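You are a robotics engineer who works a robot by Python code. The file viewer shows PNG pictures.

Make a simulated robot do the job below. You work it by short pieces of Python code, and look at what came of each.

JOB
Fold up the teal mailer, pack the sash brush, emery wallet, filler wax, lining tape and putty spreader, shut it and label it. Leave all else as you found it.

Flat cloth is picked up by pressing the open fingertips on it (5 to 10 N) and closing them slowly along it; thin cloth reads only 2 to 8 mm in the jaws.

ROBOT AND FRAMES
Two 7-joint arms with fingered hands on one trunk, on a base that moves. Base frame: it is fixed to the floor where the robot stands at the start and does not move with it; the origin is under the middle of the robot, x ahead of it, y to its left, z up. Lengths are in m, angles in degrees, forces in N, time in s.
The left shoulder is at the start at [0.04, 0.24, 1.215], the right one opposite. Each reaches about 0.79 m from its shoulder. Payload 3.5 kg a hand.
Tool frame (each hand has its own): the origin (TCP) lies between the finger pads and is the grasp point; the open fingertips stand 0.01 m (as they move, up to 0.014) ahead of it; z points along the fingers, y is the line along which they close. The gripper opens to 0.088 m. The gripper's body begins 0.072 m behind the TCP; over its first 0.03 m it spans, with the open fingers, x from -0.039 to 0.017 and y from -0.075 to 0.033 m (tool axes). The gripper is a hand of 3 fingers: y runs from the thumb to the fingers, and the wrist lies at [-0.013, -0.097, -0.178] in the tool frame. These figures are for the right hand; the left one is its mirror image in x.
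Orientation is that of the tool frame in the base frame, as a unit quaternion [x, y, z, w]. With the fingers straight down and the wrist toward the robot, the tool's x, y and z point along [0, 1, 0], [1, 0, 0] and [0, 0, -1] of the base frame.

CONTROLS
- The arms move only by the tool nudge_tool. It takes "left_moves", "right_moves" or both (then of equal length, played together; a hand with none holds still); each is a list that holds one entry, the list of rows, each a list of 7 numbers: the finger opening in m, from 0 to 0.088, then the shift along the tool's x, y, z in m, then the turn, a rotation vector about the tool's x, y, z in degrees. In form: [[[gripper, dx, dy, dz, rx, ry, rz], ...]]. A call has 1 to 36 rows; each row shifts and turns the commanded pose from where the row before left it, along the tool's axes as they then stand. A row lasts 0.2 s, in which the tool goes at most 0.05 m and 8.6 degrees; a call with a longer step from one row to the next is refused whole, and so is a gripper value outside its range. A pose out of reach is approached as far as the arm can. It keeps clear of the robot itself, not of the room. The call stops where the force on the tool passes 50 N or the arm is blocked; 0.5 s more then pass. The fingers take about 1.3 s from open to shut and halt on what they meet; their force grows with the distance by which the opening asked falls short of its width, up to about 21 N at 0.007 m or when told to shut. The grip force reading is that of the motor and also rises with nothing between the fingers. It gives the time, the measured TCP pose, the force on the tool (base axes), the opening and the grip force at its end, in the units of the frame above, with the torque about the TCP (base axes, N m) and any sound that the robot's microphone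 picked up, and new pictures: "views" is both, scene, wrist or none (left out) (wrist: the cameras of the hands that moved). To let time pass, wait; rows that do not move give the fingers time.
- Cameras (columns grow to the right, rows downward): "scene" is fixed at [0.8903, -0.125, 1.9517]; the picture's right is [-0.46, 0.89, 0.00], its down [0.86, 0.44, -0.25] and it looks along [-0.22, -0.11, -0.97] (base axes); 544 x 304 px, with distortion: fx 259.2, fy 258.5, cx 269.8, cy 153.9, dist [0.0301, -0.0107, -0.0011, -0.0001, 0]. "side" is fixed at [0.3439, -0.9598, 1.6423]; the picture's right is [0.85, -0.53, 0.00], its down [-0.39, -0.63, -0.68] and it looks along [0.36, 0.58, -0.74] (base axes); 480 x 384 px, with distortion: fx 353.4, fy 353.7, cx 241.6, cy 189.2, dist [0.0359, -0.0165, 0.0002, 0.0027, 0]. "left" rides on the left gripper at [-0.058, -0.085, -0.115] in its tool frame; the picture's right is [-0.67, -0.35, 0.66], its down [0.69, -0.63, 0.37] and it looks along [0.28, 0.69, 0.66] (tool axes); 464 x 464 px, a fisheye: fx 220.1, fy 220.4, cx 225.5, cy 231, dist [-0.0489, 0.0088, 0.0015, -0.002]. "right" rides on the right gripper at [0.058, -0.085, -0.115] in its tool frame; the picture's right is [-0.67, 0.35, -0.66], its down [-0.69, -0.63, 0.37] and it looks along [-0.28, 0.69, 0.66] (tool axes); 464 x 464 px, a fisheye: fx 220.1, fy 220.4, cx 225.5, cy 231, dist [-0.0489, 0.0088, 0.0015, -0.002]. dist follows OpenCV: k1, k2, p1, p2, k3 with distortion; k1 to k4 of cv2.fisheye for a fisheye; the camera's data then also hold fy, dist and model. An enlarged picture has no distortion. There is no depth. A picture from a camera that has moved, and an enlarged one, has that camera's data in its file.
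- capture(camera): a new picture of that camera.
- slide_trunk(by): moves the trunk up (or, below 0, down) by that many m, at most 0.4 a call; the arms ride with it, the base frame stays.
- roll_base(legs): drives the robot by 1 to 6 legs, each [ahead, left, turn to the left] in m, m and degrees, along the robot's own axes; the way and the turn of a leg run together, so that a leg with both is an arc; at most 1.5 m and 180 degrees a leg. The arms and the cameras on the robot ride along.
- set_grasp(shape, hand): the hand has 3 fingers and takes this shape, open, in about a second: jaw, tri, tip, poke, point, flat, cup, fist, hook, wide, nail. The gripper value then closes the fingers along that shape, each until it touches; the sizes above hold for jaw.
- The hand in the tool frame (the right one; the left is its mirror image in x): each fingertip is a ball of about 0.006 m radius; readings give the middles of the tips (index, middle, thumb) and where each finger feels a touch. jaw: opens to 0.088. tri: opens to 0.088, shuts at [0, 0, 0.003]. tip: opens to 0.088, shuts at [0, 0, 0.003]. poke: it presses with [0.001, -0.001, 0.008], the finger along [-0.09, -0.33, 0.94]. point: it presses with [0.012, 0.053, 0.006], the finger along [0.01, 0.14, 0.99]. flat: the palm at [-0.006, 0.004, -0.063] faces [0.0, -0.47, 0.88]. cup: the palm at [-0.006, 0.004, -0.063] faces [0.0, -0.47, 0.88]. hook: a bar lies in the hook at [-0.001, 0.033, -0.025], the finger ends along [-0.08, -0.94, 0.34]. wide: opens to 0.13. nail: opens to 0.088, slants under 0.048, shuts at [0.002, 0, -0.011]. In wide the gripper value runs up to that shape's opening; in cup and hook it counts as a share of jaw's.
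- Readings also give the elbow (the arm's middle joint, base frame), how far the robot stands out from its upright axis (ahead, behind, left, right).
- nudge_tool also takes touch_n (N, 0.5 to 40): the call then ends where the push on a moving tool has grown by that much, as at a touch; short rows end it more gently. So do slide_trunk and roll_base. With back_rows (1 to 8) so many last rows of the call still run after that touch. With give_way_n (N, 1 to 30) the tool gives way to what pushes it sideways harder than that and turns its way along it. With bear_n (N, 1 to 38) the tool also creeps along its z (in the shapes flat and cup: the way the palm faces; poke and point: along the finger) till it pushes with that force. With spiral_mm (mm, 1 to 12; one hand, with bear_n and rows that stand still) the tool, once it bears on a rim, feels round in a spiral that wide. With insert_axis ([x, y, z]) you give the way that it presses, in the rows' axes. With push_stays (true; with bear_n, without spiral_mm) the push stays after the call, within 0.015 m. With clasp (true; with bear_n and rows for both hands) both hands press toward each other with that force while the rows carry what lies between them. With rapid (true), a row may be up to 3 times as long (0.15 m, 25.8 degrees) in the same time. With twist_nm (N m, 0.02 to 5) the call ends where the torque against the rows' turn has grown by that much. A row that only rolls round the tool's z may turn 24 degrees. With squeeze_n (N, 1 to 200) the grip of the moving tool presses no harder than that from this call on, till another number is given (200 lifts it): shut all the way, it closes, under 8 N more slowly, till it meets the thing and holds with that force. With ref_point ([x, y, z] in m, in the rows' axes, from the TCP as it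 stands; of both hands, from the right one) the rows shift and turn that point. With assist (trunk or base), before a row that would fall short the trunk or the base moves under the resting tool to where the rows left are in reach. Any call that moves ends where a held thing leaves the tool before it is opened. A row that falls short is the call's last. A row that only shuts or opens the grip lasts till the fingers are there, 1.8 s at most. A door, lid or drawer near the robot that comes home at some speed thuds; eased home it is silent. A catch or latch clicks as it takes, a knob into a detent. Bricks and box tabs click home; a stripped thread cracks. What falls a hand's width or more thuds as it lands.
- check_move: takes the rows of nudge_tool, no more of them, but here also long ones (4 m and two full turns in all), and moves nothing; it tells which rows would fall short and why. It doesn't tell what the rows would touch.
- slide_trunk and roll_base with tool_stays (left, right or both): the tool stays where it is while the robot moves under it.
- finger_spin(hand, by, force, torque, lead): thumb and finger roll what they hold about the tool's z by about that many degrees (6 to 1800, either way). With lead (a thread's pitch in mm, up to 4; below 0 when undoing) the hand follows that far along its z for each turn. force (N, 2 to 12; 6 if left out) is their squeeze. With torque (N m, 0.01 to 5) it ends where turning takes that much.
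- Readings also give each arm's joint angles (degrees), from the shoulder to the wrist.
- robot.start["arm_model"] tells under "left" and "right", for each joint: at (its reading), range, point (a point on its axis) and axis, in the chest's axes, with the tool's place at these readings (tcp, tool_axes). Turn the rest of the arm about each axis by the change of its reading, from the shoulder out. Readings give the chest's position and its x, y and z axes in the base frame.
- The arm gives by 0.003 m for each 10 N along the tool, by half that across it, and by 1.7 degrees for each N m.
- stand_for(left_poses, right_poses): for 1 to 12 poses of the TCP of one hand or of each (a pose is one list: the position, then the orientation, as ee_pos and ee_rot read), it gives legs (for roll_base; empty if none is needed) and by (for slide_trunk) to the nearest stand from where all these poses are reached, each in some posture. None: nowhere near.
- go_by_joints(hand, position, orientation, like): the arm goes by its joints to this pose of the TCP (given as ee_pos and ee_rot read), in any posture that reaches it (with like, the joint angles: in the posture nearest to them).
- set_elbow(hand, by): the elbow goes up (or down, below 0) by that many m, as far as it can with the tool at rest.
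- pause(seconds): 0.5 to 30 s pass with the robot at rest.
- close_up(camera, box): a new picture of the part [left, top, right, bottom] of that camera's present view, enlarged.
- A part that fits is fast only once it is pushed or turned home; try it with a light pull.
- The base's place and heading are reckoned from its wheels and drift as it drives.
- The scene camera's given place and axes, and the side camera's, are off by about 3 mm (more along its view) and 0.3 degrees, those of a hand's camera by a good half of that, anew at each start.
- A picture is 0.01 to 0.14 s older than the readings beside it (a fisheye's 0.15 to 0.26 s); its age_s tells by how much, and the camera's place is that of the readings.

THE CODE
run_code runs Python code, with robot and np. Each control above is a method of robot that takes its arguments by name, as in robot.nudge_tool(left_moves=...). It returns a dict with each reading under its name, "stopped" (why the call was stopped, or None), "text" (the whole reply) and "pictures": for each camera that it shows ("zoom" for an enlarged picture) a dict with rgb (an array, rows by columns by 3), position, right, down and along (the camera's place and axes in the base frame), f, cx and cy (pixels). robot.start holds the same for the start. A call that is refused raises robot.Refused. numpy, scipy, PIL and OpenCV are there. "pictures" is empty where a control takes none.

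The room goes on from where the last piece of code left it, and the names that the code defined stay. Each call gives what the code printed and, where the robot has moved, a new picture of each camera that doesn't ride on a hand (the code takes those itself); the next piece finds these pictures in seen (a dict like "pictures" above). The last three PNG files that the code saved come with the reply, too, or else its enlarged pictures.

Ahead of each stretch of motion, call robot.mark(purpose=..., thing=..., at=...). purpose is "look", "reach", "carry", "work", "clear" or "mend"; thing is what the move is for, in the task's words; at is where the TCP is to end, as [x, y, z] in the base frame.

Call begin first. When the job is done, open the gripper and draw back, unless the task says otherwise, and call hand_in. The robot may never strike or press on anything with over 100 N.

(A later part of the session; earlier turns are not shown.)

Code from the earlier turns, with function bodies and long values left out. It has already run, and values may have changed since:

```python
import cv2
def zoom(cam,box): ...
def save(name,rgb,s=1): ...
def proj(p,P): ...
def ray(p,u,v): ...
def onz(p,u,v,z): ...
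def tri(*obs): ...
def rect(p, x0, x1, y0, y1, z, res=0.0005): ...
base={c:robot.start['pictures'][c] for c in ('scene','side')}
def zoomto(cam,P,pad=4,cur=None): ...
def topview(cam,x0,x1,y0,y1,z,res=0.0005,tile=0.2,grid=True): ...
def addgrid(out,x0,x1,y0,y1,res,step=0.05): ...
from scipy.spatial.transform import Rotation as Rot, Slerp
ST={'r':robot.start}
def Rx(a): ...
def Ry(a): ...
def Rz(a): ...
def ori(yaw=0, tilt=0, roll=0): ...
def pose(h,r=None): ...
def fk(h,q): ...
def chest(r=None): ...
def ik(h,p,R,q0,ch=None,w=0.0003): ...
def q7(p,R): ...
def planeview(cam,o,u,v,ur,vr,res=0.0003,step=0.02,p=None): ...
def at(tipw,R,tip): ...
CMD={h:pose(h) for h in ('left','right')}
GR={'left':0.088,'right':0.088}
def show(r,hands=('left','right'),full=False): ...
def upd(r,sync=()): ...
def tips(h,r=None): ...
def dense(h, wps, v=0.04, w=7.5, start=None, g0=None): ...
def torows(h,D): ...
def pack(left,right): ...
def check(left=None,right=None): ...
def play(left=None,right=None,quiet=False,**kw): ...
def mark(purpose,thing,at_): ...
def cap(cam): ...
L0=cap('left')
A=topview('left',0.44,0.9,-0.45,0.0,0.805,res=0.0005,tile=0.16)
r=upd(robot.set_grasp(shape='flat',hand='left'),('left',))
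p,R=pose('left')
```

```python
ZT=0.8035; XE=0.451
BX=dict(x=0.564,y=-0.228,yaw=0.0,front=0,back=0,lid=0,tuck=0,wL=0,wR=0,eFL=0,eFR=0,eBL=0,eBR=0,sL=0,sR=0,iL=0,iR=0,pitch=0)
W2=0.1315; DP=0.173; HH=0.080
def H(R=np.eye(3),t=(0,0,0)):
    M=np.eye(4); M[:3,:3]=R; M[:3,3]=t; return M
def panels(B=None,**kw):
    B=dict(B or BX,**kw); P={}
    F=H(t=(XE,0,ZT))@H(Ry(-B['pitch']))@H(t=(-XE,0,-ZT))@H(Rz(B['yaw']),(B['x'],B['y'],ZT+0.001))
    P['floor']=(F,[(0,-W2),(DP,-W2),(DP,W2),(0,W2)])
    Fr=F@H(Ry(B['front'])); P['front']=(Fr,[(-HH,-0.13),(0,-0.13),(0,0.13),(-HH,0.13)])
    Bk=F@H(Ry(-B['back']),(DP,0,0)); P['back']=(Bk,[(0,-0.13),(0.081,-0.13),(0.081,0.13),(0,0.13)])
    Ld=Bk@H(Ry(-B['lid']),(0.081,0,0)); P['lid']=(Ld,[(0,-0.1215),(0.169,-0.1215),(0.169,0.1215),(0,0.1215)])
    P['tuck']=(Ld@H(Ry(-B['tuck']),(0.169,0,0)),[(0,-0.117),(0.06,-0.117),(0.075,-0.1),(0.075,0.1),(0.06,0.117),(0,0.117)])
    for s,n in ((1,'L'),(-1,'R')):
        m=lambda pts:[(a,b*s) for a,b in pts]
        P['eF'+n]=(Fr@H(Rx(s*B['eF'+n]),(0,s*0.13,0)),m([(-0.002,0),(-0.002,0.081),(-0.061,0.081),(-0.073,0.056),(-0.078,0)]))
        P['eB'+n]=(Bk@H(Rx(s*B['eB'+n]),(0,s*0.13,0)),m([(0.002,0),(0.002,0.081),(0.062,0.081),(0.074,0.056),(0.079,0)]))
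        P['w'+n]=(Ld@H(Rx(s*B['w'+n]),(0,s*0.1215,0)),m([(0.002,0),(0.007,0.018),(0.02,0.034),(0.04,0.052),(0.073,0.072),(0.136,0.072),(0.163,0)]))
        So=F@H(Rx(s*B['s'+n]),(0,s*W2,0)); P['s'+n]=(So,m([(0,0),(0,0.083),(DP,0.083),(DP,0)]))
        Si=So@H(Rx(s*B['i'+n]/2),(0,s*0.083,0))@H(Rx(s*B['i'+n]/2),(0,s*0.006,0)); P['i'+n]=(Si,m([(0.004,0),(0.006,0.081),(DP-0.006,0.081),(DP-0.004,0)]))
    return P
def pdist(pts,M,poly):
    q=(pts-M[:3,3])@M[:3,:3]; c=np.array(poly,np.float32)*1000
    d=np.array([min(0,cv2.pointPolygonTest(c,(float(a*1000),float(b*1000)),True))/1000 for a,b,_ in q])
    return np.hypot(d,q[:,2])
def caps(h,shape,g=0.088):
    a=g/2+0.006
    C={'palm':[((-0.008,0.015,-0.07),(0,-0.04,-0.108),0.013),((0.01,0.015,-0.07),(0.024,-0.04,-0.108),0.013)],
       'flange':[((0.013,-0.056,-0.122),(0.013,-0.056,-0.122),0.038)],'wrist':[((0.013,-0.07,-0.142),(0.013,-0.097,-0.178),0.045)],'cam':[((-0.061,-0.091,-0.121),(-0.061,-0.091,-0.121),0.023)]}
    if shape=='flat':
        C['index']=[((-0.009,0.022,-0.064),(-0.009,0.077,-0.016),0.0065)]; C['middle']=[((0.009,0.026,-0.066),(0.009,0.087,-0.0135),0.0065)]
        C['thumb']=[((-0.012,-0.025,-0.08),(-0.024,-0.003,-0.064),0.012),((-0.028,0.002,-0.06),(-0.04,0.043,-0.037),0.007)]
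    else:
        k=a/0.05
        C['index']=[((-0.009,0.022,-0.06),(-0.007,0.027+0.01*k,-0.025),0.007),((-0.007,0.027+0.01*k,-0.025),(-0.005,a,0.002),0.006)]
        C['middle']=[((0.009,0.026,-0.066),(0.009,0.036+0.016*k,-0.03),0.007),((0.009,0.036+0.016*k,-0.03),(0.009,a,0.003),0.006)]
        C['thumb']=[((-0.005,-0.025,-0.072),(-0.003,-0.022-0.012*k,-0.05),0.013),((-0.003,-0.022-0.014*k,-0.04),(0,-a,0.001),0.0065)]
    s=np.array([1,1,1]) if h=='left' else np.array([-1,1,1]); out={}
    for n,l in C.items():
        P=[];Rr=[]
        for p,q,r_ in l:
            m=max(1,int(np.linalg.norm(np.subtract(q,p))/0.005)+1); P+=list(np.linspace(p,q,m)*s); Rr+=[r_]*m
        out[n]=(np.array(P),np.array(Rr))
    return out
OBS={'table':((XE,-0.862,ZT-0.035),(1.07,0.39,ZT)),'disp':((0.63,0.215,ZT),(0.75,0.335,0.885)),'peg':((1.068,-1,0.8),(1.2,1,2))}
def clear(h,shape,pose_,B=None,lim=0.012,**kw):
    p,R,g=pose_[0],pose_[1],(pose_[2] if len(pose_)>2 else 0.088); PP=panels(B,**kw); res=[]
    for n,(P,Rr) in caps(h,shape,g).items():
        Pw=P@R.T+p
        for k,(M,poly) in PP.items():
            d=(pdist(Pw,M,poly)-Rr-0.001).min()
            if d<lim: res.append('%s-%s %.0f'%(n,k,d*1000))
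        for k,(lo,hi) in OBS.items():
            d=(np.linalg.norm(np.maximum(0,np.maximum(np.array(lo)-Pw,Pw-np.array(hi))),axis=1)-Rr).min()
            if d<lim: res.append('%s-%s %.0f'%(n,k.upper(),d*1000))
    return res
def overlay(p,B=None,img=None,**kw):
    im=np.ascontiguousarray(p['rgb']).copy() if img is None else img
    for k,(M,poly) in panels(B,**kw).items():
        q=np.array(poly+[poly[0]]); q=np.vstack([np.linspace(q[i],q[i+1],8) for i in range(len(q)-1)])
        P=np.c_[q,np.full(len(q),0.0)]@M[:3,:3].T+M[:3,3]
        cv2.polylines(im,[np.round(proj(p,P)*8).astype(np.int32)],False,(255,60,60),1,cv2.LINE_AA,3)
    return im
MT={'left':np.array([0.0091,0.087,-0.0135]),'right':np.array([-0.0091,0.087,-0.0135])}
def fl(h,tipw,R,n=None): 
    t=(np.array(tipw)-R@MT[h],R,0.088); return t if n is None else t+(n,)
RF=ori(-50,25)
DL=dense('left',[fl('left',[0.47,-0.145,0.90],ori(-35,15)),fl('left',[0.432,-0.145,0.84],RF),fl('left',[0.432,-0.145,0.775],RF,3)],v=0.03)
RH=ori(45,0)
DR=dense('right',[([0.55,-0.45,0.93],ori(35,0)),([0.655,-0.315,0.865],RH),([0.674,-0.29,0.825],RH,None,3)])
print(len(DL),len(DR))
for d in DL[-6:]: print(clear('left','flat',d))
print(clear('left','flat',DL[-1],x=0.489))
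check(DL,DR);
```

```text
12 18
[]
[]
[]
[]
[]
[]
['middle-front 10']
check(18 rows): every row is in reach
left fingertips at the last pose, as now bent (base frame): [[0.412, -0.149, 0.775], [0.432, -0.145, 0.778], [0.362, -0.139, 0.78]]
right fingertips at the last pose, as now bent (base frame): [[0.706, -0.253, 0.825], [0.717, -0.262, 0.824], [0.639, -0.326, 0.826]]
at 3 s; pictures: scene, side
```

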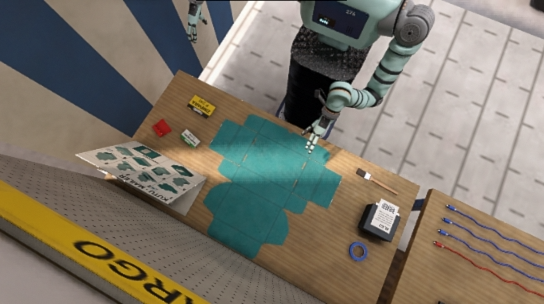

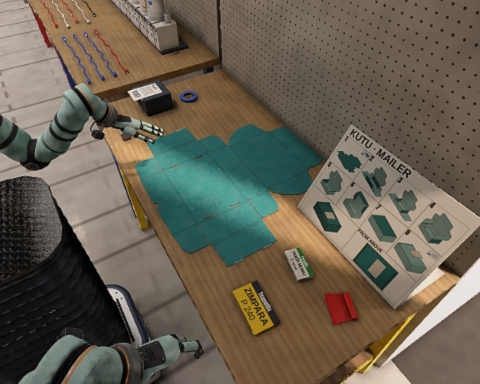

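```python
DL=dense('left',[fl('left',[0.47,-0.145,0.90],ori(-35,15),8),fl('left',[0.432,-0.145,0.84],RF,5),fl('left',[0.432,-0.145,0.775],RF,5)],v=0.03)
mark('reach','teal mailer',[0.674,-0.29,0.81])
r=play(DL,DR)
r=play(right=dense('right',[([0.674,-0.29,0.806],RH,None,5)]),touch_n=3)
print(tips('right'),tips('left'))
```

```text
t 8.0 stopped: None
  left [ 0.3785 -0.093   0.7262] err [0.0005 0.0018 0.0002] 0.2 F [0.0, -0.5, -0.1] T [-0.03, -0.02, -0.02] gap 0.0 gf 0.0 q [  1  48 -52 104  14  -3  15]
  right [ 0.6762 -0.2922  0.8262] err [ 0.0022 -0.0022  0.0012] 0.3 F [0.5, 0.0, 0.1] T [0.0, 0.0, -0.02] gap 0.0878 gf 0.1 q [ 47  12 -22  58  59 -69  -5]
  + left joints allow a turn about the tool's z of : [240.0, -60.0]
  + right joints allow a turn about the tool's z of : [100.0, -30.0]
t 9.7 stopped: stopped in row 5 (right hand): the force on the tool changed by as much as was asked; the commanded pose now lies on the row's line, as far along as the tool got
  right [ 0.6744 -0.2912  0.8125] err [ 0.0004 -0.0012  0.0065] 0.2 F [-0.1, 0.4, 0.4] T [-0.01, -0.02, 0.0] gap 0.0878 gf 0.0 q [ 47  11 -22  55  59 -66  -7]
  + right joints allow a turn about the tool's z of : [100.0, -30.0]
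  + stopped in row 5 (right hand) : the force on the tool changed by as much as was asked; the commanded pose now lies on the row's line, as far along as the tool got
[[ 0.7059 -0.2517  0.8109]
 [ 0.7161 -0.262   0.8106]
 [ 0.6393 -0.327   0.8117]] [[ 0.4135 -0.147   0.7739]
 [ 0.4331 -0.1429  0.7744]
 [ 0.37   -0.1346  0.7815]]
at 10 s; pictures: scene, side
```

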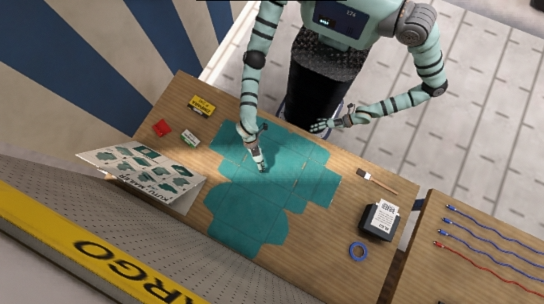

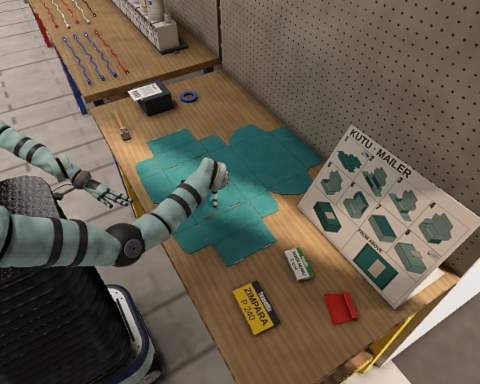

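```python
p,R=CMD['right']
mark('work','teal mailer',[0.599,-0.29,0.81])
D=dense('right',[(p,R,None,3),(p+[-0.005,0,0],R,None,1),(p+[-0.070,0,0],R,None,6),(p+[-0.075,0,0],R,None,1),(None,None,None,2)])
r=play(right=D,bear_n=9,push_stays=True); print(r['text'][-600:])
A=topview('scene',0.38,0.85,-0.55,0.1,0.8045,res=0.0006,tile=0.33); save('a.png',A)
```

```text
t 12.7 stopped: None
  right [ 0.6006 -0.29    0.8109] err [ 0.0012  0.0012 -0.0016] 1.2 F [3.2, 0.6, 9.5] T [0.27, -0.42, -0.1] gap 0.0814 gf 0.0 q [ 32  14 -24  81  54 -74   5]
  + left_mean force : [0.11, -0.07, 0.01]
  + right_mean force : [3.74, 0.86, 9.58]
  + right_still pressing with : 9
  + right_touch : [None, [-0.0067, 0.0522, 0.0093], None]
  + right joints allow a turn about the tool's z of : [60.0, -70.0]
orce: 0.0
right_shape: jaw
right_fingertips: [[0.0057, 0.0502, 0.0015], [-0.0088, 0.0501, 0.0019], [0.0015, -0.0498, 0.0006]]
right_touch: [-, [-0.0067, 0.0522, 0.0093], -]
right_joint angles: [32.3, 13.9, -24.3, 80.9, 54.1, -73.8, 5.3]
right_elbow: [0.2872, -0.5067, 0.9656]
right joints allow a turn about the tool's z of: [60.0, -70.0]
trunk travel left (down, up): [-0.292, 0.163]
robot x, y, heading: [0.0748, -0.2277, 0.3]
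stands out: [0.58, 0.257, 0.525, 0.353]
chest position: [0.0689, -0.225, 1.2162]
chest axes: [[0.9973, 0.0063, -0.0728], [-0.0063, 1.0, -0.0008], [0.0728, 0.0013, 0.9973]]
at 14 s; pictures: scene, side, a.png
```

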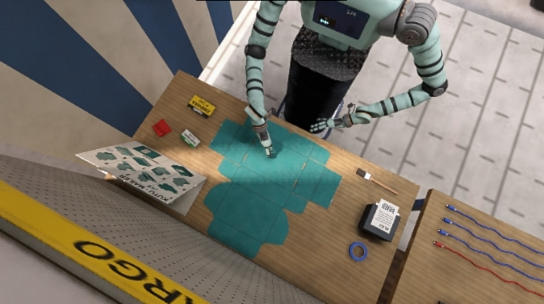

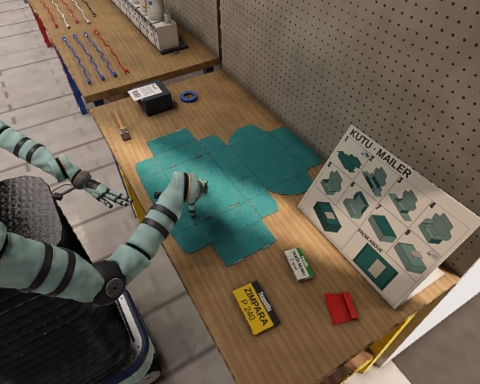

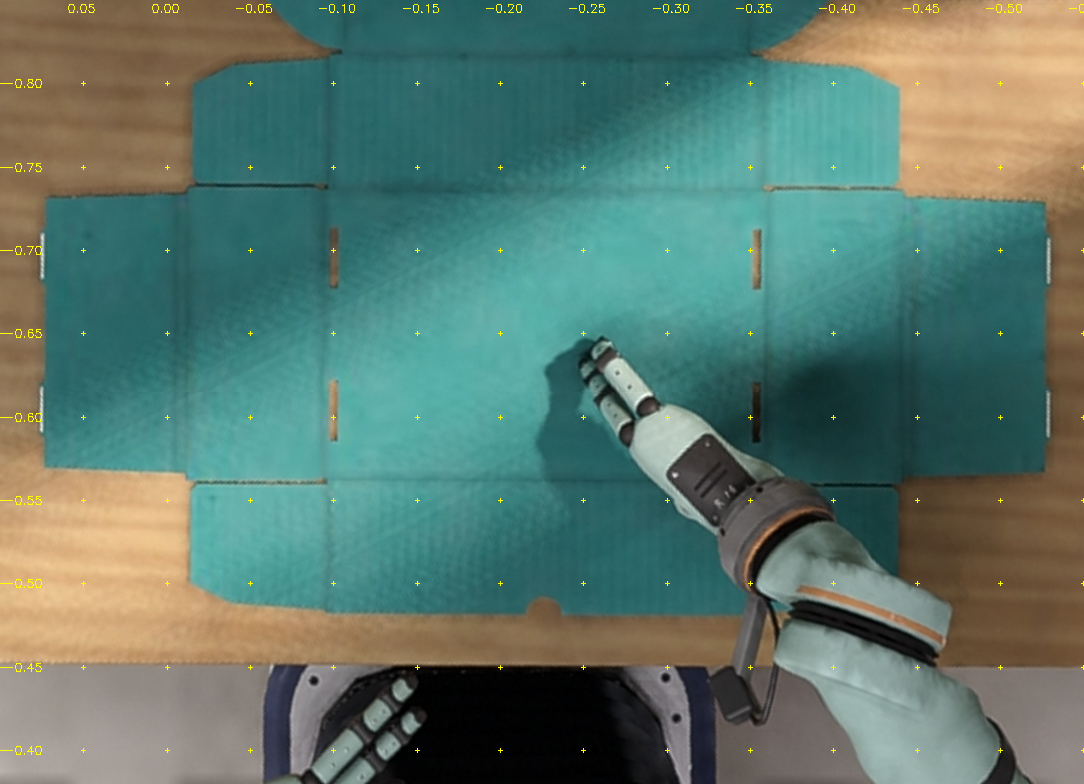

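```python
ZT=0.803
mark('mend','teal mailer',[0.674,-0.29,0.81])
r=play(right=dense('right',[([0.615,-0.29,0.826],RH,None,2),([0.670,-0.29,0.826],RH,None,3)]))
r=upd(robot.set_grasp(shape='tip',hand='right'),('right',)); print(r['right_fingertips'])
print(tips('right'))
```

```text
t 15.2 stopped: None
  right [ 0.6691 -0.2916  0.821 ] err [-0.0009 -0.0016 -0.005 ] 1.1 F [0.2, 0.3, 0.0] T [0.02, -0.03, 0.01] gap 0.088 gf 0.1 q [ 47  12 -24  58  60 -69  -3]
  + right joints allow a turn about the tool's z of : [100.0, -30.0]
[[-0.0003, 0.0474, 0.0019], [-0.0068, -0.0026, -0.0369], [-0.0007, -0.0504, 0.0013]]
[[ 0.7026 -0.2584  0.8181]
 [ 0.6723 -0.2979  0.8578]
 [ 0.6335 -0.3276  0.8205]]
at 16 s; pictures: scene, side
```

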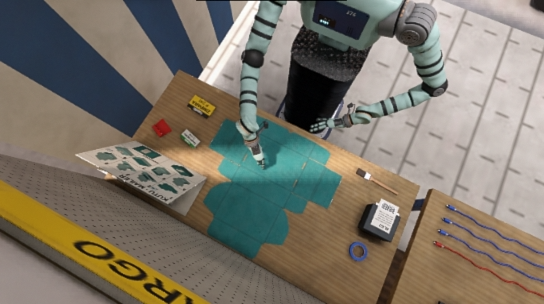

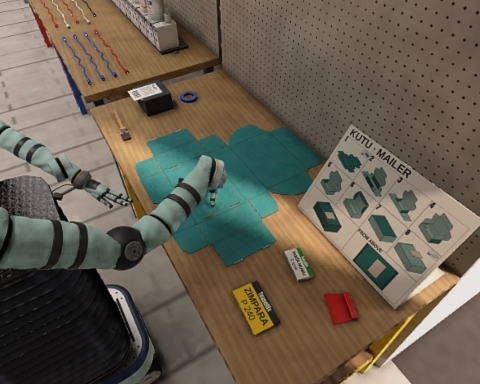

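```python
def play(left=None,right=None,quiet=False,**kw):
    DD,n=pack(left,right)
    for i in range(0,n,36):
        part={h:D[i:i+36] for h,D in DD.items()}; prev=dict(CMD)
        r=robot.nudge_tool(**{h+'_moves':[torows(h,D)] for h,D in part.items()},**kw); upd(r)
        for h,D in part.items():
            CMD[h]=D[-1][:2]; GR[h]=D[-1][2]
        if r['stopped']: break
    if not quiet: show(r,tuple(DD))
    for h,D in part.items():
        pm,Rm=pose(h,r); F=np.array(r[h+'_wrist_force'])
        if r['stopped']:
            pts=[prev[h]]+[d[:2] for d in D]; best=None
            for a,b in zip(pts[:-1],pts[1:]):
                rv=Rot.from_matrix(a[1].T@b[1]).as_rotvec()
                for s in np.linspace(0,1,21):
                    p_=a[0]+(b[0]-a[0])*s; R_=a[1]@Rot.from_rotvec(rv*s).as_matrix()
                    c=np.linalg.norm(p_-pm)+0.05*Rot.from_matrix(R_.T@Rm).magnitude()
                    if best is None or c<best[0]: best=(c,p_,R_)
            CMD[h]=best[1:]
        if 'bear_n' in kw:
            z=CMD[h][1][:,2]; CMD[h]=(CMD[h][0]+z*((pm-CMD[h][0])@z-0.0005*(F@z)),CMD[h][1])
    return r
SKIP=("left joints allow a turn about the tool's z of","right joints allow a turn about the tool's z of")
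def show(r,hands=('left','right'),full=False):
    print('t',r.get('time'),'stopped:',r.get('stopped'))
    for h in hands:
        p,R=pose(h,r); e=p-CMD[h][0]; ea=np.degrees(Rot.from_matrix(R@CMD[h][1].T).magnitude())
        print(' ',h,p,'err',e,round(ea,1),'F',r[h+'_wrist_force'],'T',r[h+'_wrist_torque'],'gap',r[h+'_finger_gap'],'gf',r[h+'_grasp_force'],'q',np.round(r[h+'_joint angles']).astype(int))
    known=set(robot.start.keys())
    for k,v in r.items():
        if k not in known and k not in SKIP and not k.startswith('stopped'): print('  +',k,':',v)
    if full: print(r['text'])
mark('work','teal mailer',[0.599,-0.29,0.81])
p=np.array([0.674,-0.29,0.813])
r=play(right=dense('right',[(p,RH,None,2)]))
D=dense('right',[(p,RH,None,3),(p+[-0.005,0,0],RH,None,1),(p+[-0.070,0,0],RH,None,6),(p+[-0.075,0,0],RH,None,1),(None,None,None,2)])
r=play(right=D,bear_n=7,push_stays=True)
A=topview('scene',0.38,0.85,-0.55,0.1,0.8045,res=0.0006,tile=0.33); save('a.png',A)
```

```text
t 17.1 stopped: None
  right [ 0.6732 -0.2895  0.8139] err [-0.0008  0.0005  0.0009] 0.5 F [-1.0, 0.4, 0.0] T [0.03, 0.01, -0.01] gap 0.0861 gf 0.0 q [ 48  12 -24  55  60 -66  -6]
t 20.2 stopped: None
  right [ 0.6001 -0.2905  0.8074] err [ 0.0011 -0.0005 -0.0056] 0.4 F [1.5, 0.2, 6.6] T [-0.02, -0.02, -0.01] gap 0.0761 gf 0.1 q [ 33  15 -26  80  56 -73   6]
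  + left_mean force : [-0.13, -0.14, 0.26]
  + right_mean force : [2.26, 0.08, 6.8]
  + right_still pressing with : 7
  + right_touch : [[0.0006, 0.0509, 0.0045], None, [-0.0013, -0.0511, 0.0055]]
at 20 s; pictures: scene, side, a.png
```

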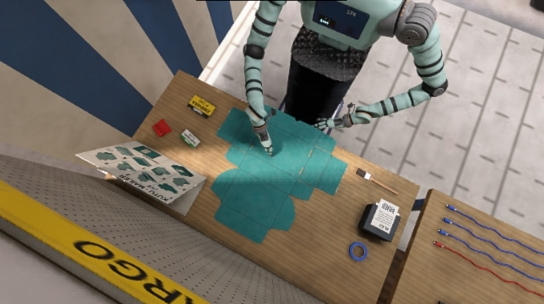

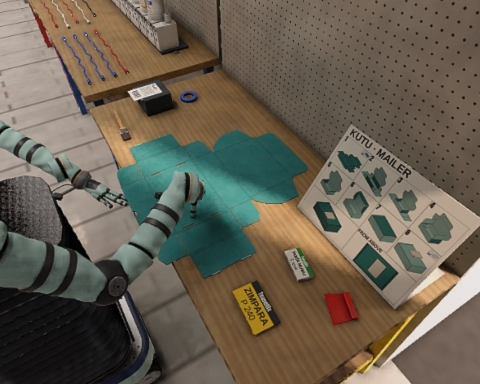

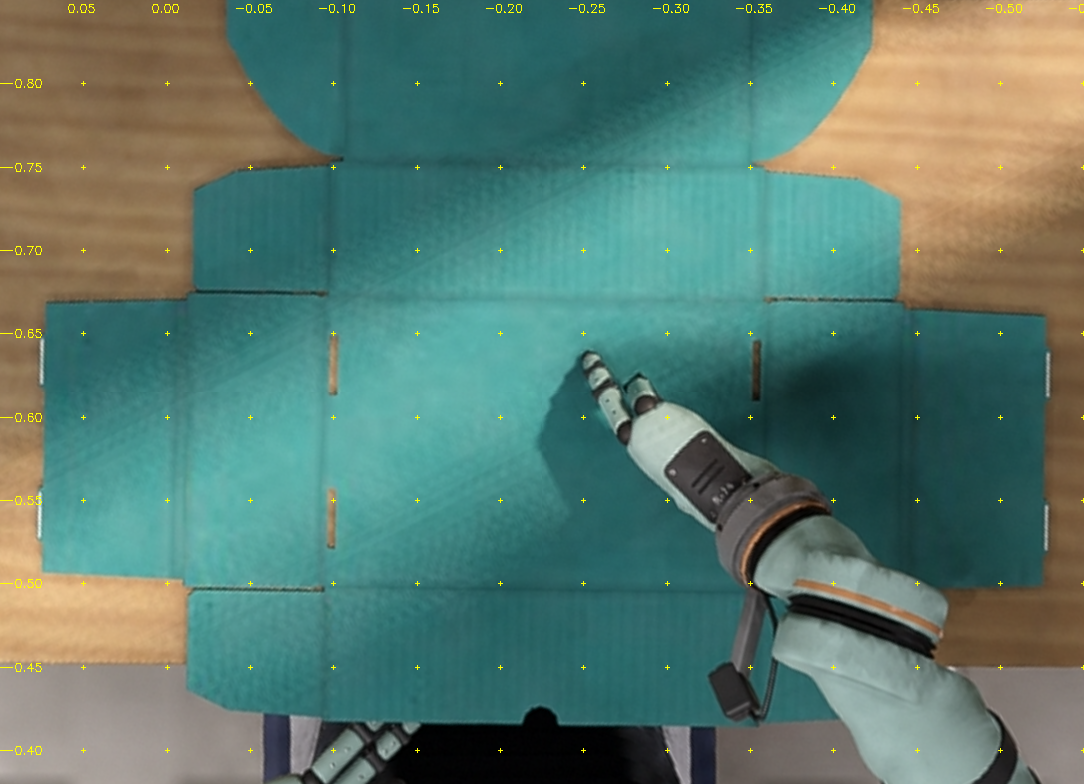

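```python
BX.update(x=0.496,y=-0.2265,yaw=-0.8)
def fw(phi,rho=0.062,off=0.0075,y=-0.143):
    a=np.radians(phi); return np.array([0.497-rho*np.cos(a)-off*np.sin(a),y,0.8045+rho*np.sin(a)-off*np.cos(a)])
def RFw(phi): return ori(-50+10*max(0,phi)/110,25-10*max(0,phi)/110)
D=dense('left',[fl('left',fw(a),RFw(a)) for a in (-12,0,12,24,36,48,60,60,60,60)])
for a,d in zip((-12,0,12,24,36,48,60),D): print(a,clear('left','flat',d,front=max(a,0),lim=0.006))
check(D)
mark('work','teal mailer front wall',fl('left',fw(110),RFw(110))[0])
r=play(D)
a=zoom('side',[90,140,250,290]); save('a.png',a['rgb'],2)
```

```text
-12 ['middle-front 2']
0 ['index-front 2', 'middle-front -7']
12 ['index-front 6', 'middle-front -4']
24 ['middle-front -1']
36 ['middle-front -0']
48 ['middle-front -0']
60 ['middle-front -0']
check(10 rows): every row is in reach
left fingertips at the last pose, as now bent (base frame): [[0.44, -0.148, 0.856], [0.46, -0.142, 0.855], [0.397, -0.14, 0.866]]
t 22.8 stopped: None
  left [ 0.3973 -0.0933  0.8119] err [-0.0006  0.0018 -0.0007] 0.3 F [-2.7, 1.8, -2.9] T [0.1, 0.08, -0.04] gap 0.0 gf 0.0 q [  1  51 -44 124  24 -32  27]
  + left_mean force : [-2.6, 0.92, -3.79]
  + left_touch : [None, [0.0131, 0.0934, -0.0231], None]
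  + right_mean force : [3.9, -0.25, 10.48]
  + right_still pressing with : 7
  + right_touch : [[0.002, 0.0503, 0.0063], None, [-0.0012, -0.0501, 0.0053]]
at 23 s; pictures: scene, side, a.png
```

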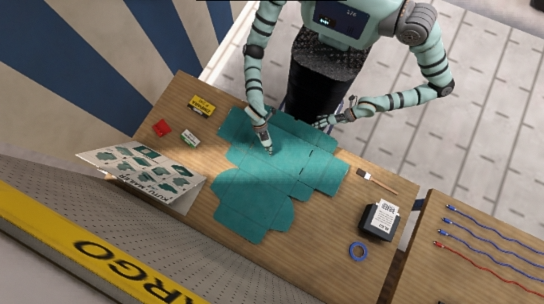

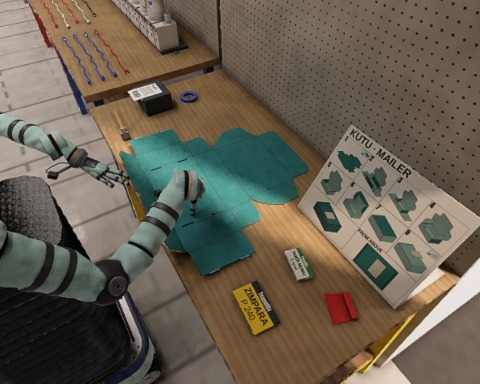

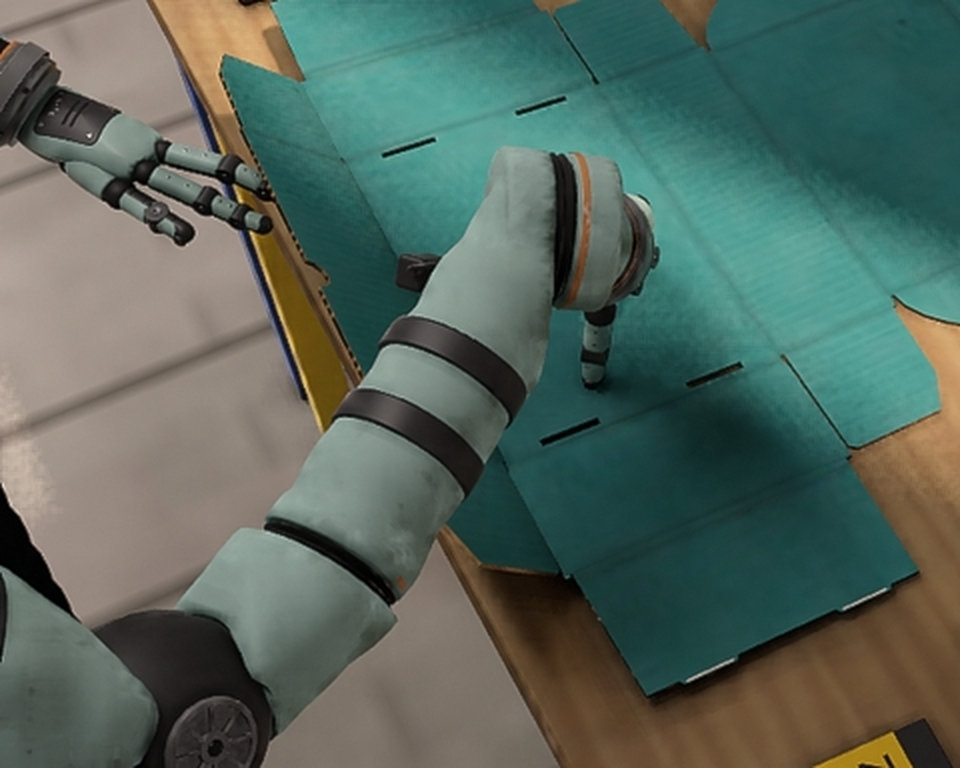

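```python
def look(box=None,cams=('side','scene'),name='a.png',ov=True,s=1.6,**kw):
    if box is None: box=((0.38,-0.55,0.8),(0.85,0.1,0.92))
    lo,hi=box; P=np.array([[x,y,z] for x in (lo[0],hi[0]) for y in (lo[1],hi[1]) for z in (lo[2],hi[2])])
    ims=[];Z={}
    for c in cams:
        if c in('left','right'): cap(c)
        p=zoomto(c,P,pad=0); Z[c]=p
        im=cv2.resize(np.ascontiguousarray(p['rgb']),None,fx=s,fy=s,interpolation=cv2.INTER_CUBIC)
        q=dict(p,f=p['f']*s,cx=(p['cx']+0.5)*s-0.5,cy=(p['cy']+0.5)*s-0.5,rgb=im); Z[c]=q
        ims.append(overlay(q,**kw) if ov else im)
    h=max(i.shape[0] for i in ims); ims=[np.pad(i,((0,h-i.shape[0]),(0,0),(0,0))) for i in ims]
    save(name,np.hstack(ims)); return Z
Z=look(((0.42,-0.45,0.8),(0.7,0.08,0.88)),front=50)
Lc=cap('left'); Rc=cap('right'); save('b.png',np.hstack([Lc['rgb'],Rc['rgb']]),1.6)
```

```text
at 26 s; pictures: a.png, b.png
```

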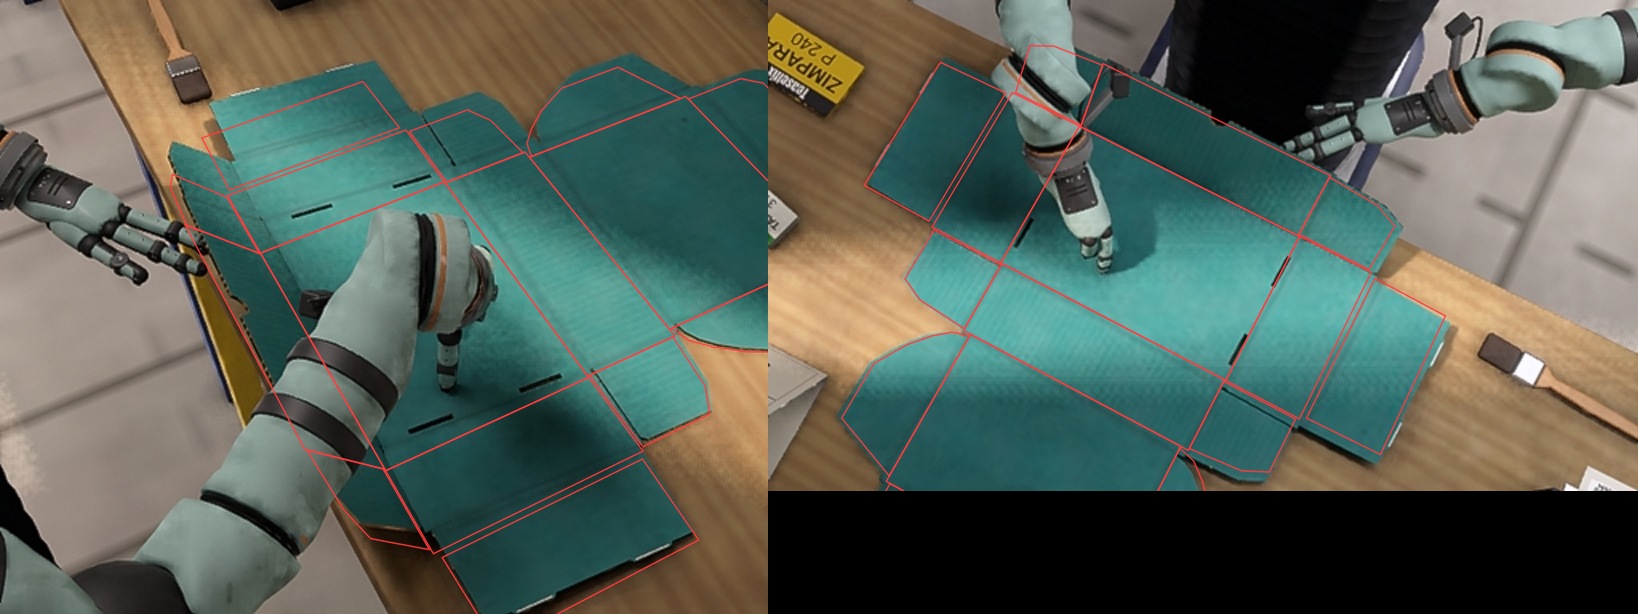

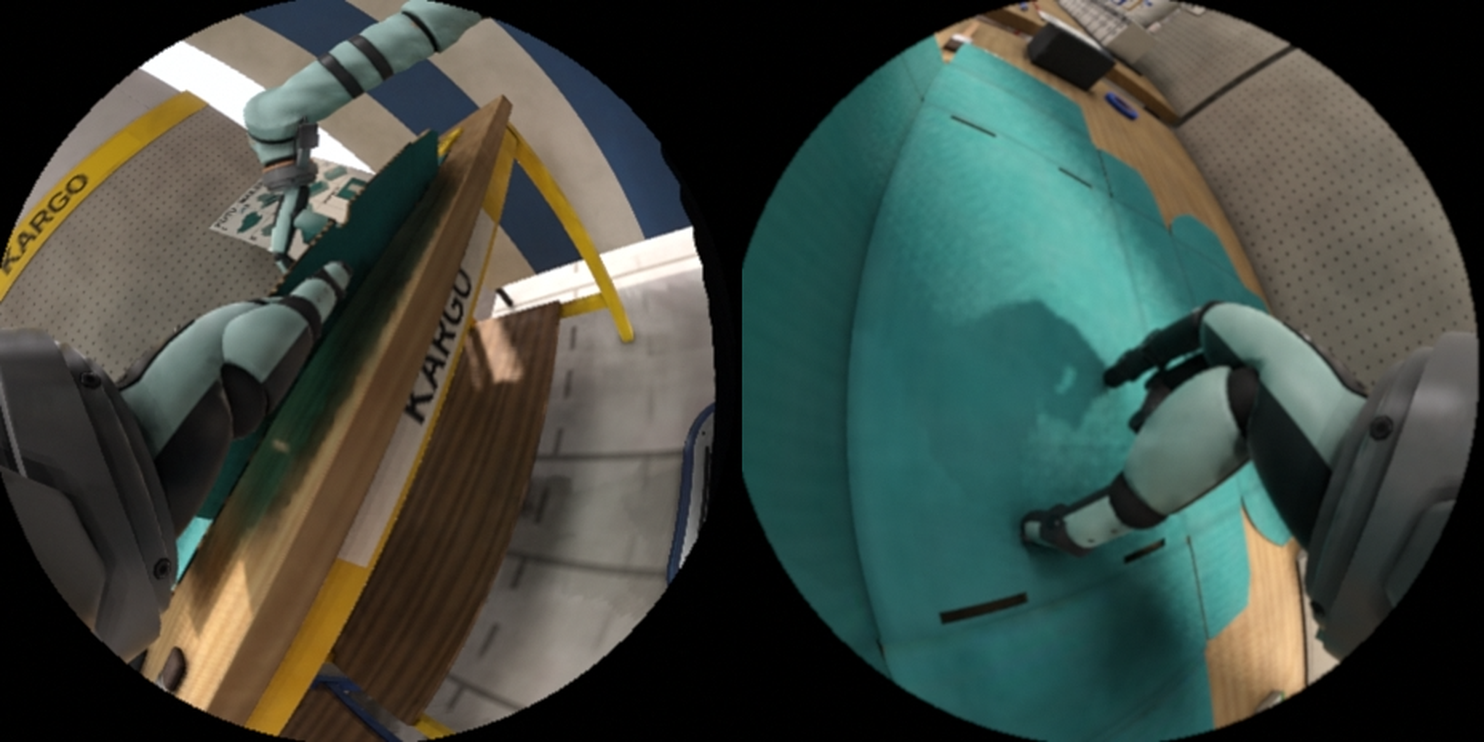

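```python
r=play(right=dense('right',[(None,None,None,4)]),bear_n=14,push_stays=True)
angs=(70,80,90,100,110,118,118,118,118)
D=dense('left',[fl('left',fw(a,y=-0.143-0.02*(a-60)/58),RFw(a)) for a in angs])
for a,d in zip(angs[:6],D): print(a,clear('left','flat',d,front=a,lim=0.006))
print(clear('right','jaw',CMD['right'],front=125))
r=play(D)
Z=look(((0.42,-0.45,0.8),(0.7,0.08,0.88)),front=118)
```

```text
t 29.4 stopped: None
  right [ 0.5986 -0.2897  0.8174] err [-0.0004  0.0003  0.0133] 0.4 F [2.4, -1.1, 10.6] T [-0.02, 0.08, -0.02] gap 0.071 gf 0.1 q [ 34  16 -26  81  56 -75   8]
  + left_mean force : [-1.95, 0.97, -4.09]
  + left_touch : [None, [0.012, 0.087, -0.037], None]
  + right_mean force : [2.26, -0.71, 10.44]
  + right_still pressing with : 14
  + right_touch : [[0.0025, 0.0456, 0.0089], None, [0.0043, -0.0503, 0.0076]]
70 ['middle-front 0']
80 ['middle-front 0']
90 ['middle-front 0']
100 ['middle-front 0']
110 ['middle-front 0']
118 ['middle-front 0']
['index-floor -1', 'index-TABLE 1', 'middle-floor -2', 'middle-TABLE -0', 'thumb-floor -0', 'thumb-TABLE 1']
t 31.8 stopped: None
  left [ 0.4511 -0.1181  0.8308] err [0.0001 0.0007 0.0026] 0.6 F [-3.5, 1.8, 1.0] T [-0.13, -0.23, -0.06] gap 0.0 gf 0.1 q [ 12  43 -43 121  32 -51  36]
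  + left_mean force : [-2.63, 1.15, 1.38]
  + left_touch : [None, [0.0121, 0.0971, -0.018], None]
  + right_mean force : [0.49, -2.01, 13.23]
  + right_still pressing with : 14
  + right_touch : [[0.0029, 0.0457, 0.0087], None, [-0.001, -0.0513, 0.007]]
at 32 s; pictures: scene, side, a.png
```

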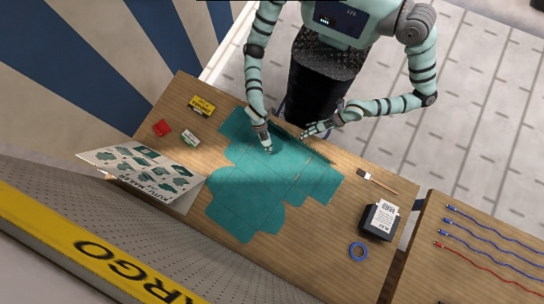

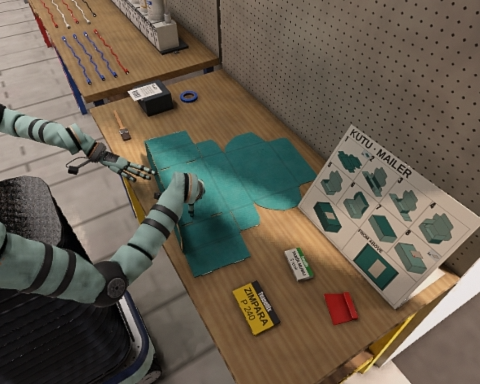

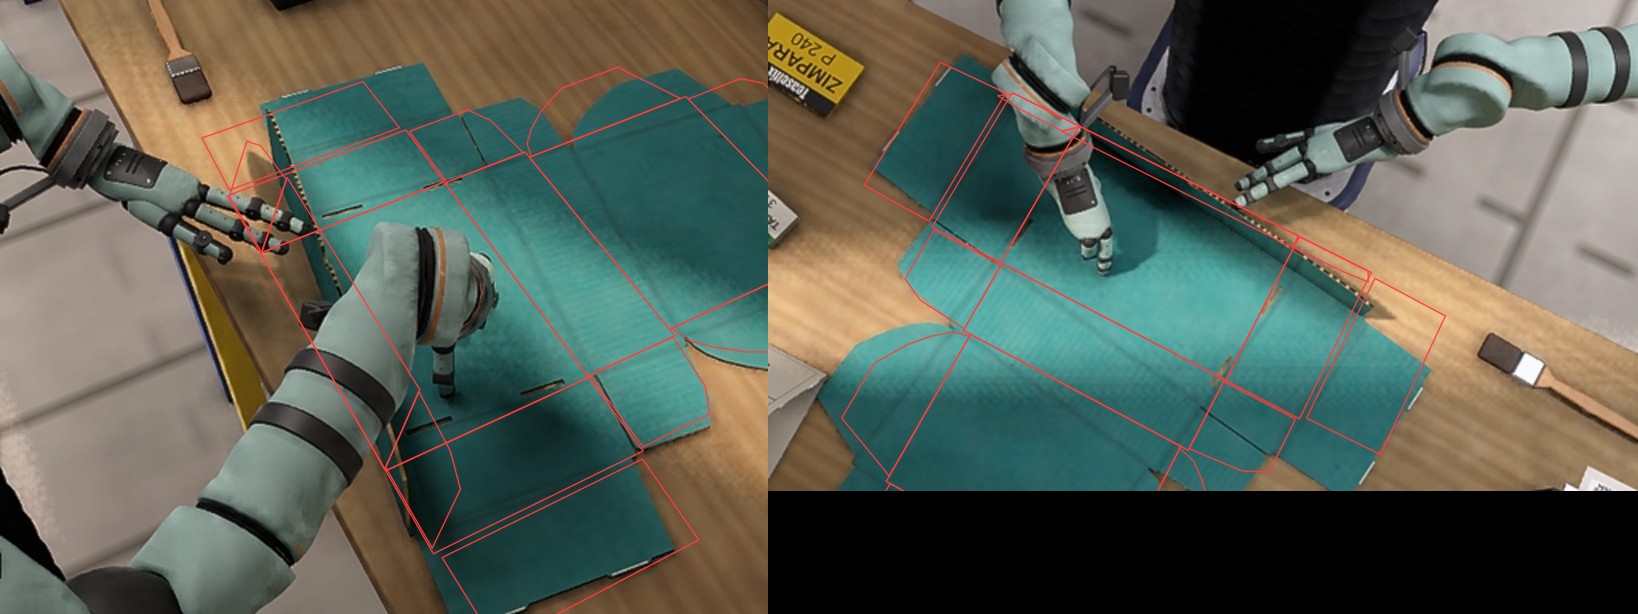

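```python
A=topview('scene',0.42,0.9,-0.55,0.1,0.8045,res=0.0006,tile=0.33); save('a.png',A)
Lc=cap('left'); Rc=cap('right'); save('b.png',np.hstack([Lc['rgb'],Rc['rgb']]),1.6)
print(ST['r']['right_fingertips'],tips('right'),tips('left'))
```

```text
[[0.0003, 0.0407, 0.0041], [-0.0068, -0.0036, -0.0402], [0.003, -0.0476, 0.0008]] [[ 0.6283 -0.2608  0.8079]
 [ 0.6015 -0.2978  0.8514]
 [ 0.564  -0.3215  0.8097]] [[ 0.5    -0.1709  0.8675]
 [ 0.521  -0.1642  0.8722]
 [ 0.4574 -0.1666  0.8805]]
at 36 s; pictures: a.png, b.png
```

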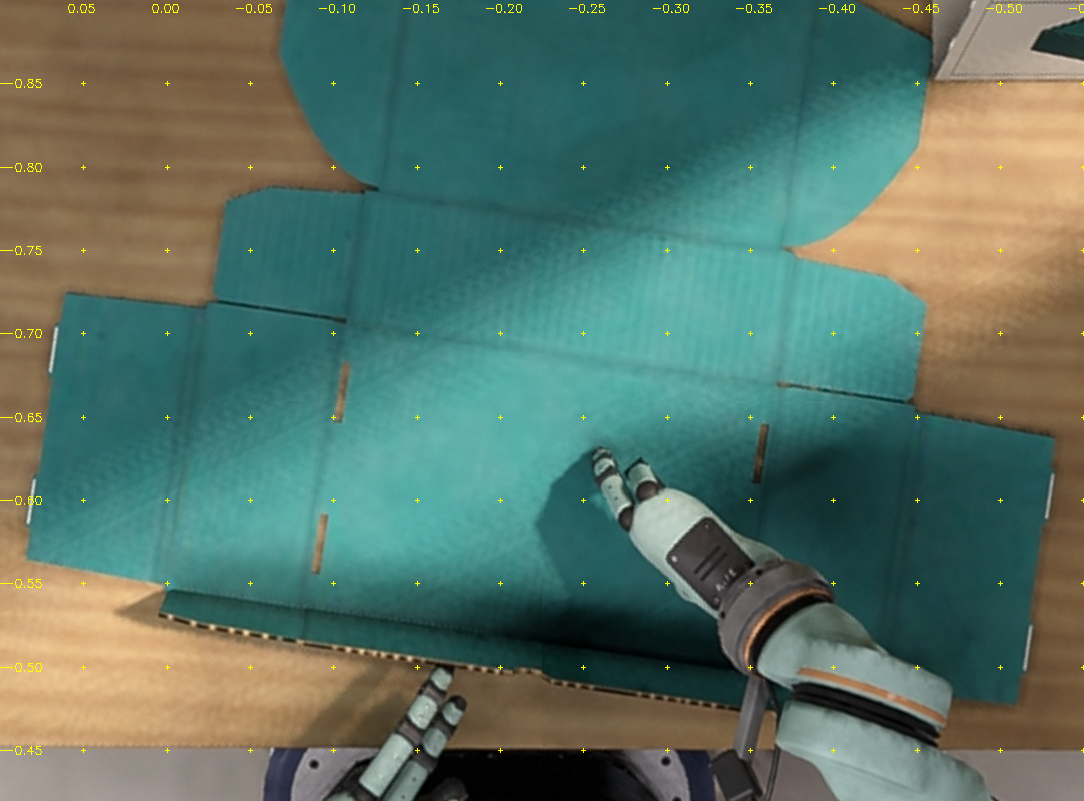

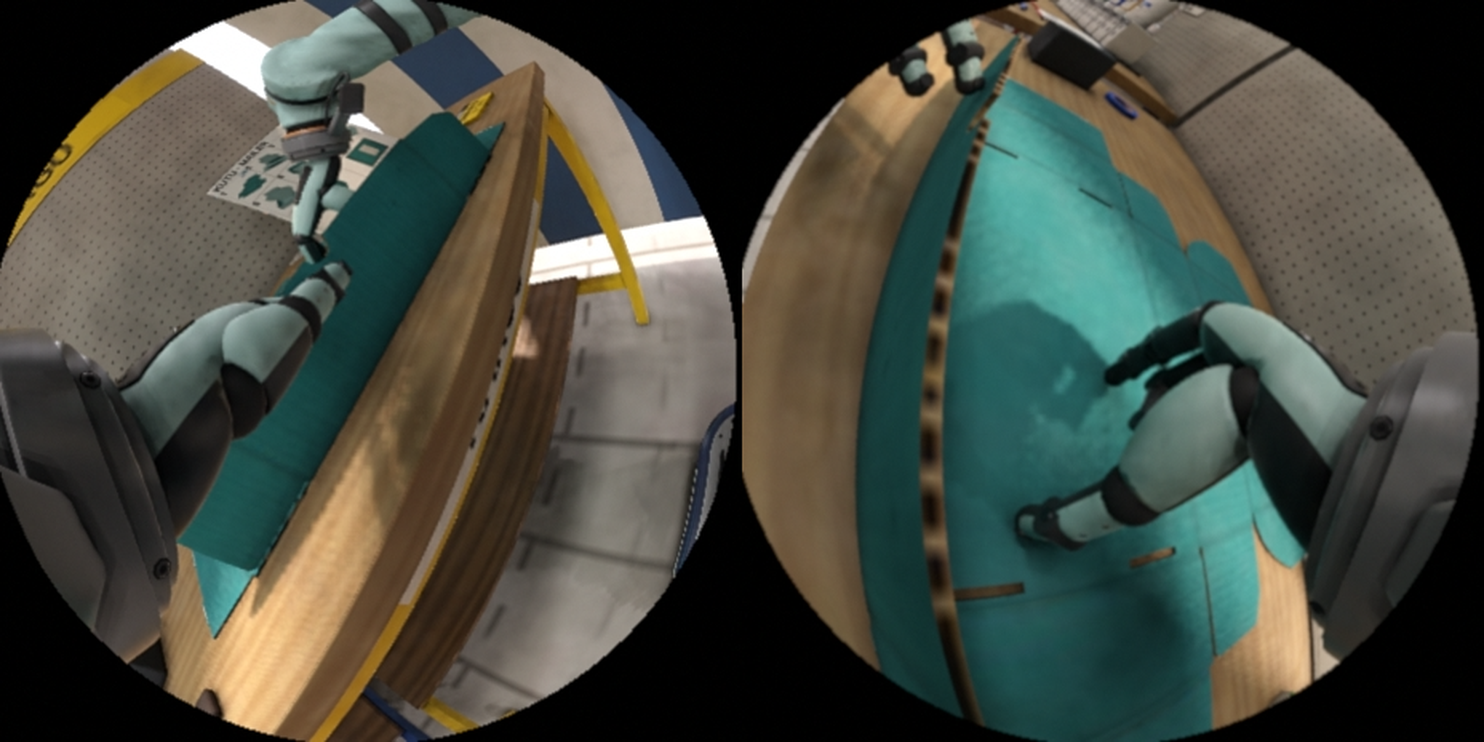

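```python
BX.update(x=0.518,y=-0.214,yaw=-8.3)
def bw(u,v,z,B=None):
    B=B or BX; return np.array([B['x'],B['y'],ZT+0.0015])+Rz(B['yaw'])@np.array([u,v,z])
def fw(phi,v,rho=0.060,off=0.009):
    a=np.radians(phi); return bw(-rho*np.cos(a)-off*np.sin(a),v,rho*np.sin(a)-off*np.cos(a))
R2=ori(-58,15)
D=dense('left',[fl('left',fw(72,0.04),ori(-45,15),3),fl('left',fw(58,-0.01),ori(-52,17),3),fl('left',fw(55,-0.06),ori(-58,18),3),(None,None,None,3)])
print(clear('left','flat',D[-1],front=55)); check(D)
mark('mend','teal mailer front wall',D[-1][0])
r=play(D)
Z=look(((0.42,-0.45,0.8),(0.7,0.08,0.88)),front=65)
```

```text
['middle-front 1']
check(12 rows): every row is in reach
left fingertips at the last pose, as now bent (base frame): [[0.449, -0.268, 0.851], [0.469, -0.266, 0.856], [0.408, -0.25, 0.862]]
t 41.3 stopped: None
  left [ 0.4173 -0.2048  0.8118] err [-0.0013  0.0007  0.003 ] 0.2 F [-0.9, 0.9, -0.9] T [0.02, -0.04, -0.04] gap 0.0 gf 0.1 q [ 20  38 -56 115  35 -40  21]
  + left_mean force : [-0.6, 0.02, -0.48]
  + left_touch : [None, [0.0132, 0.0952, -0.0153], None]
  + right_mean force : [1.16, -1.15, 14.3]
  + right_still pressing with : 14
  + right_touch : [[0.0028, 0.0461, 0.0094], None, [0.0006, -0.0499, 0.007]]
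at 42 s; pictures: scene, side, a.png
```

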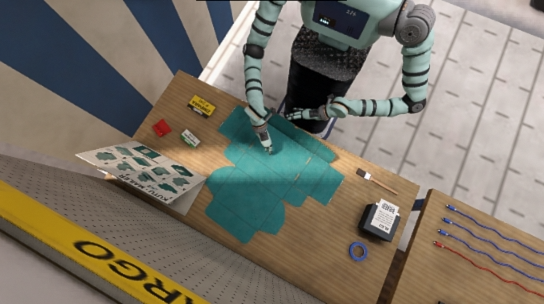

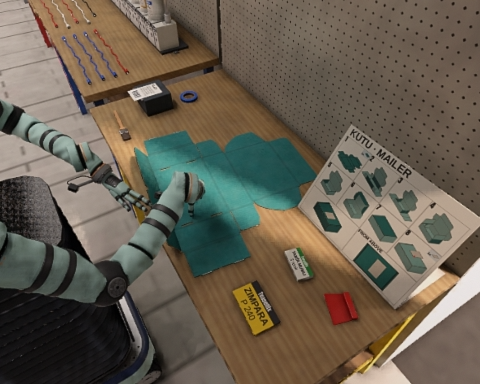

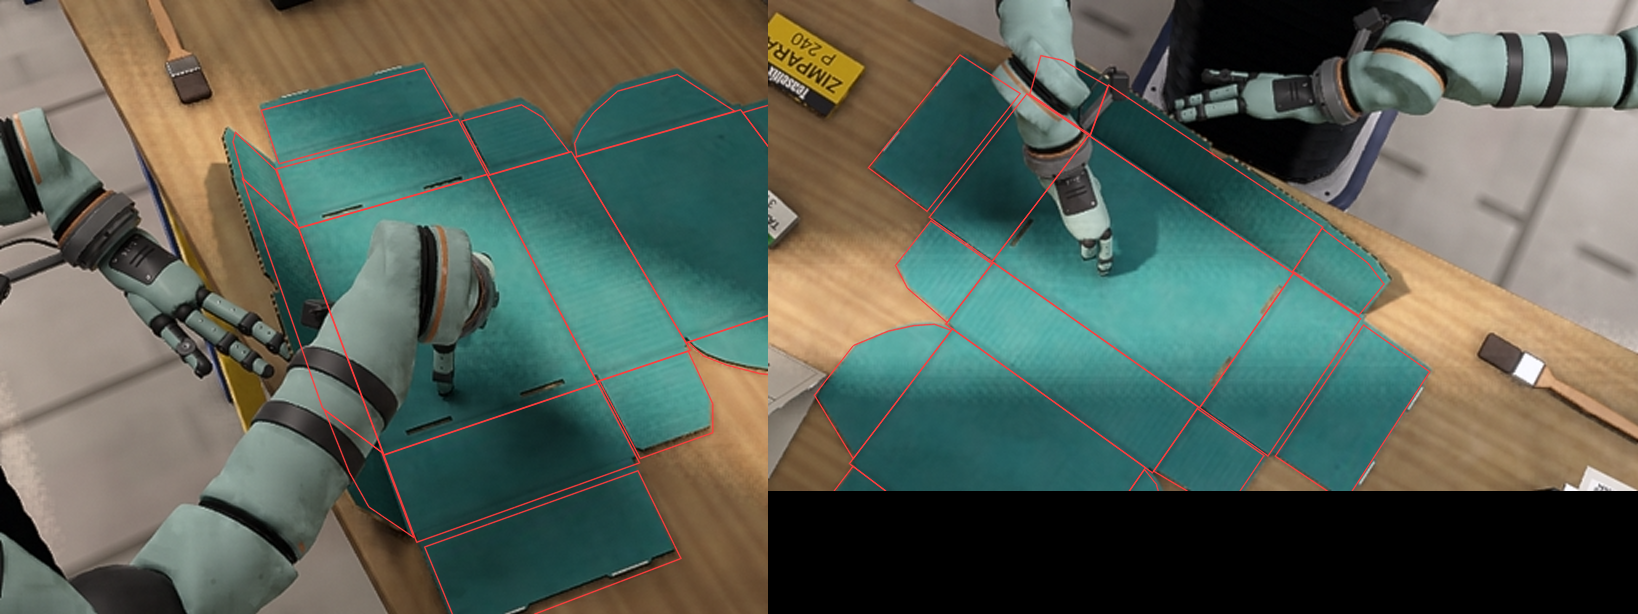

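```python
angs=(68,82,96,110,122,130,134,134,134,134)
D=dense('left',[fl('left',fw(a,-0.06),ori(-58,18-8*(a-55)/79)) for a in angs])
for a,d in zip(angs[:7],D): print(a,clear('left','flat',d,front=a,lim=0.006))
print(clear('right','jaw',pose('right'),front=133)); check(D)
mark('work','teal mailer front wall',D[-1][0])
r=play(D); print(tips('left'))
Z=look(((0.42,-0.45,0.8),(0.7,0.08,0.88)),front=130)
```

```text
68 ['middle-front 1']
82 ['middle-front 2']
96 ['middle-front 2']
110 ['middle-front 2']
122 ['middle-front 2']
130 ['middle-front 2']
134 ['middle-front 2']
['index-floor -1', 'index-TABLE 1', 'middle-floor -2', 'middle-TABLE -0', 'thumb-floor -1', 'thumb-front 1', 'thumb-TABLE 0']
check(10 rows): every row is in reach
left fingertips at the last pose, as now bent (base frame): [[0.525, -0.279, 0.857], [0.545, -0.278, 0.857], [0.485, -0.263, 0.874]]
t 46.3 stopped: None
  left [ 0.4929 -0.2117  0.8289] err [0.0006 0.0009 0.0034] 0.3 F [-2.0, -0.3, 2.6] T [-0.17, -0.19, -0.13] gap 0.0 gf 0.1 q [ 37  36 -58 104  52 -49  22]
  + left_mean force : [-2.35, -0.11, 1.48]
  + left_touch : [None, [0.0133, 0.0949, -0.0173], None]
  + right_mean force : [1.98, 0.16, 12.86]
  + right_still pressing with : 14
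  + right_touch : [[0.0031, 0.0448, 0.0093], None, [0.0008, -0.05, 0.0074]]
[[ 0.5234 -0.2798  0.8599]
 [ 0.5473 -0.2797  0.8634]
 [ 0.4851 -0.2629  0.8756]]
at 47 s; pictures: scene, side, a.png
```

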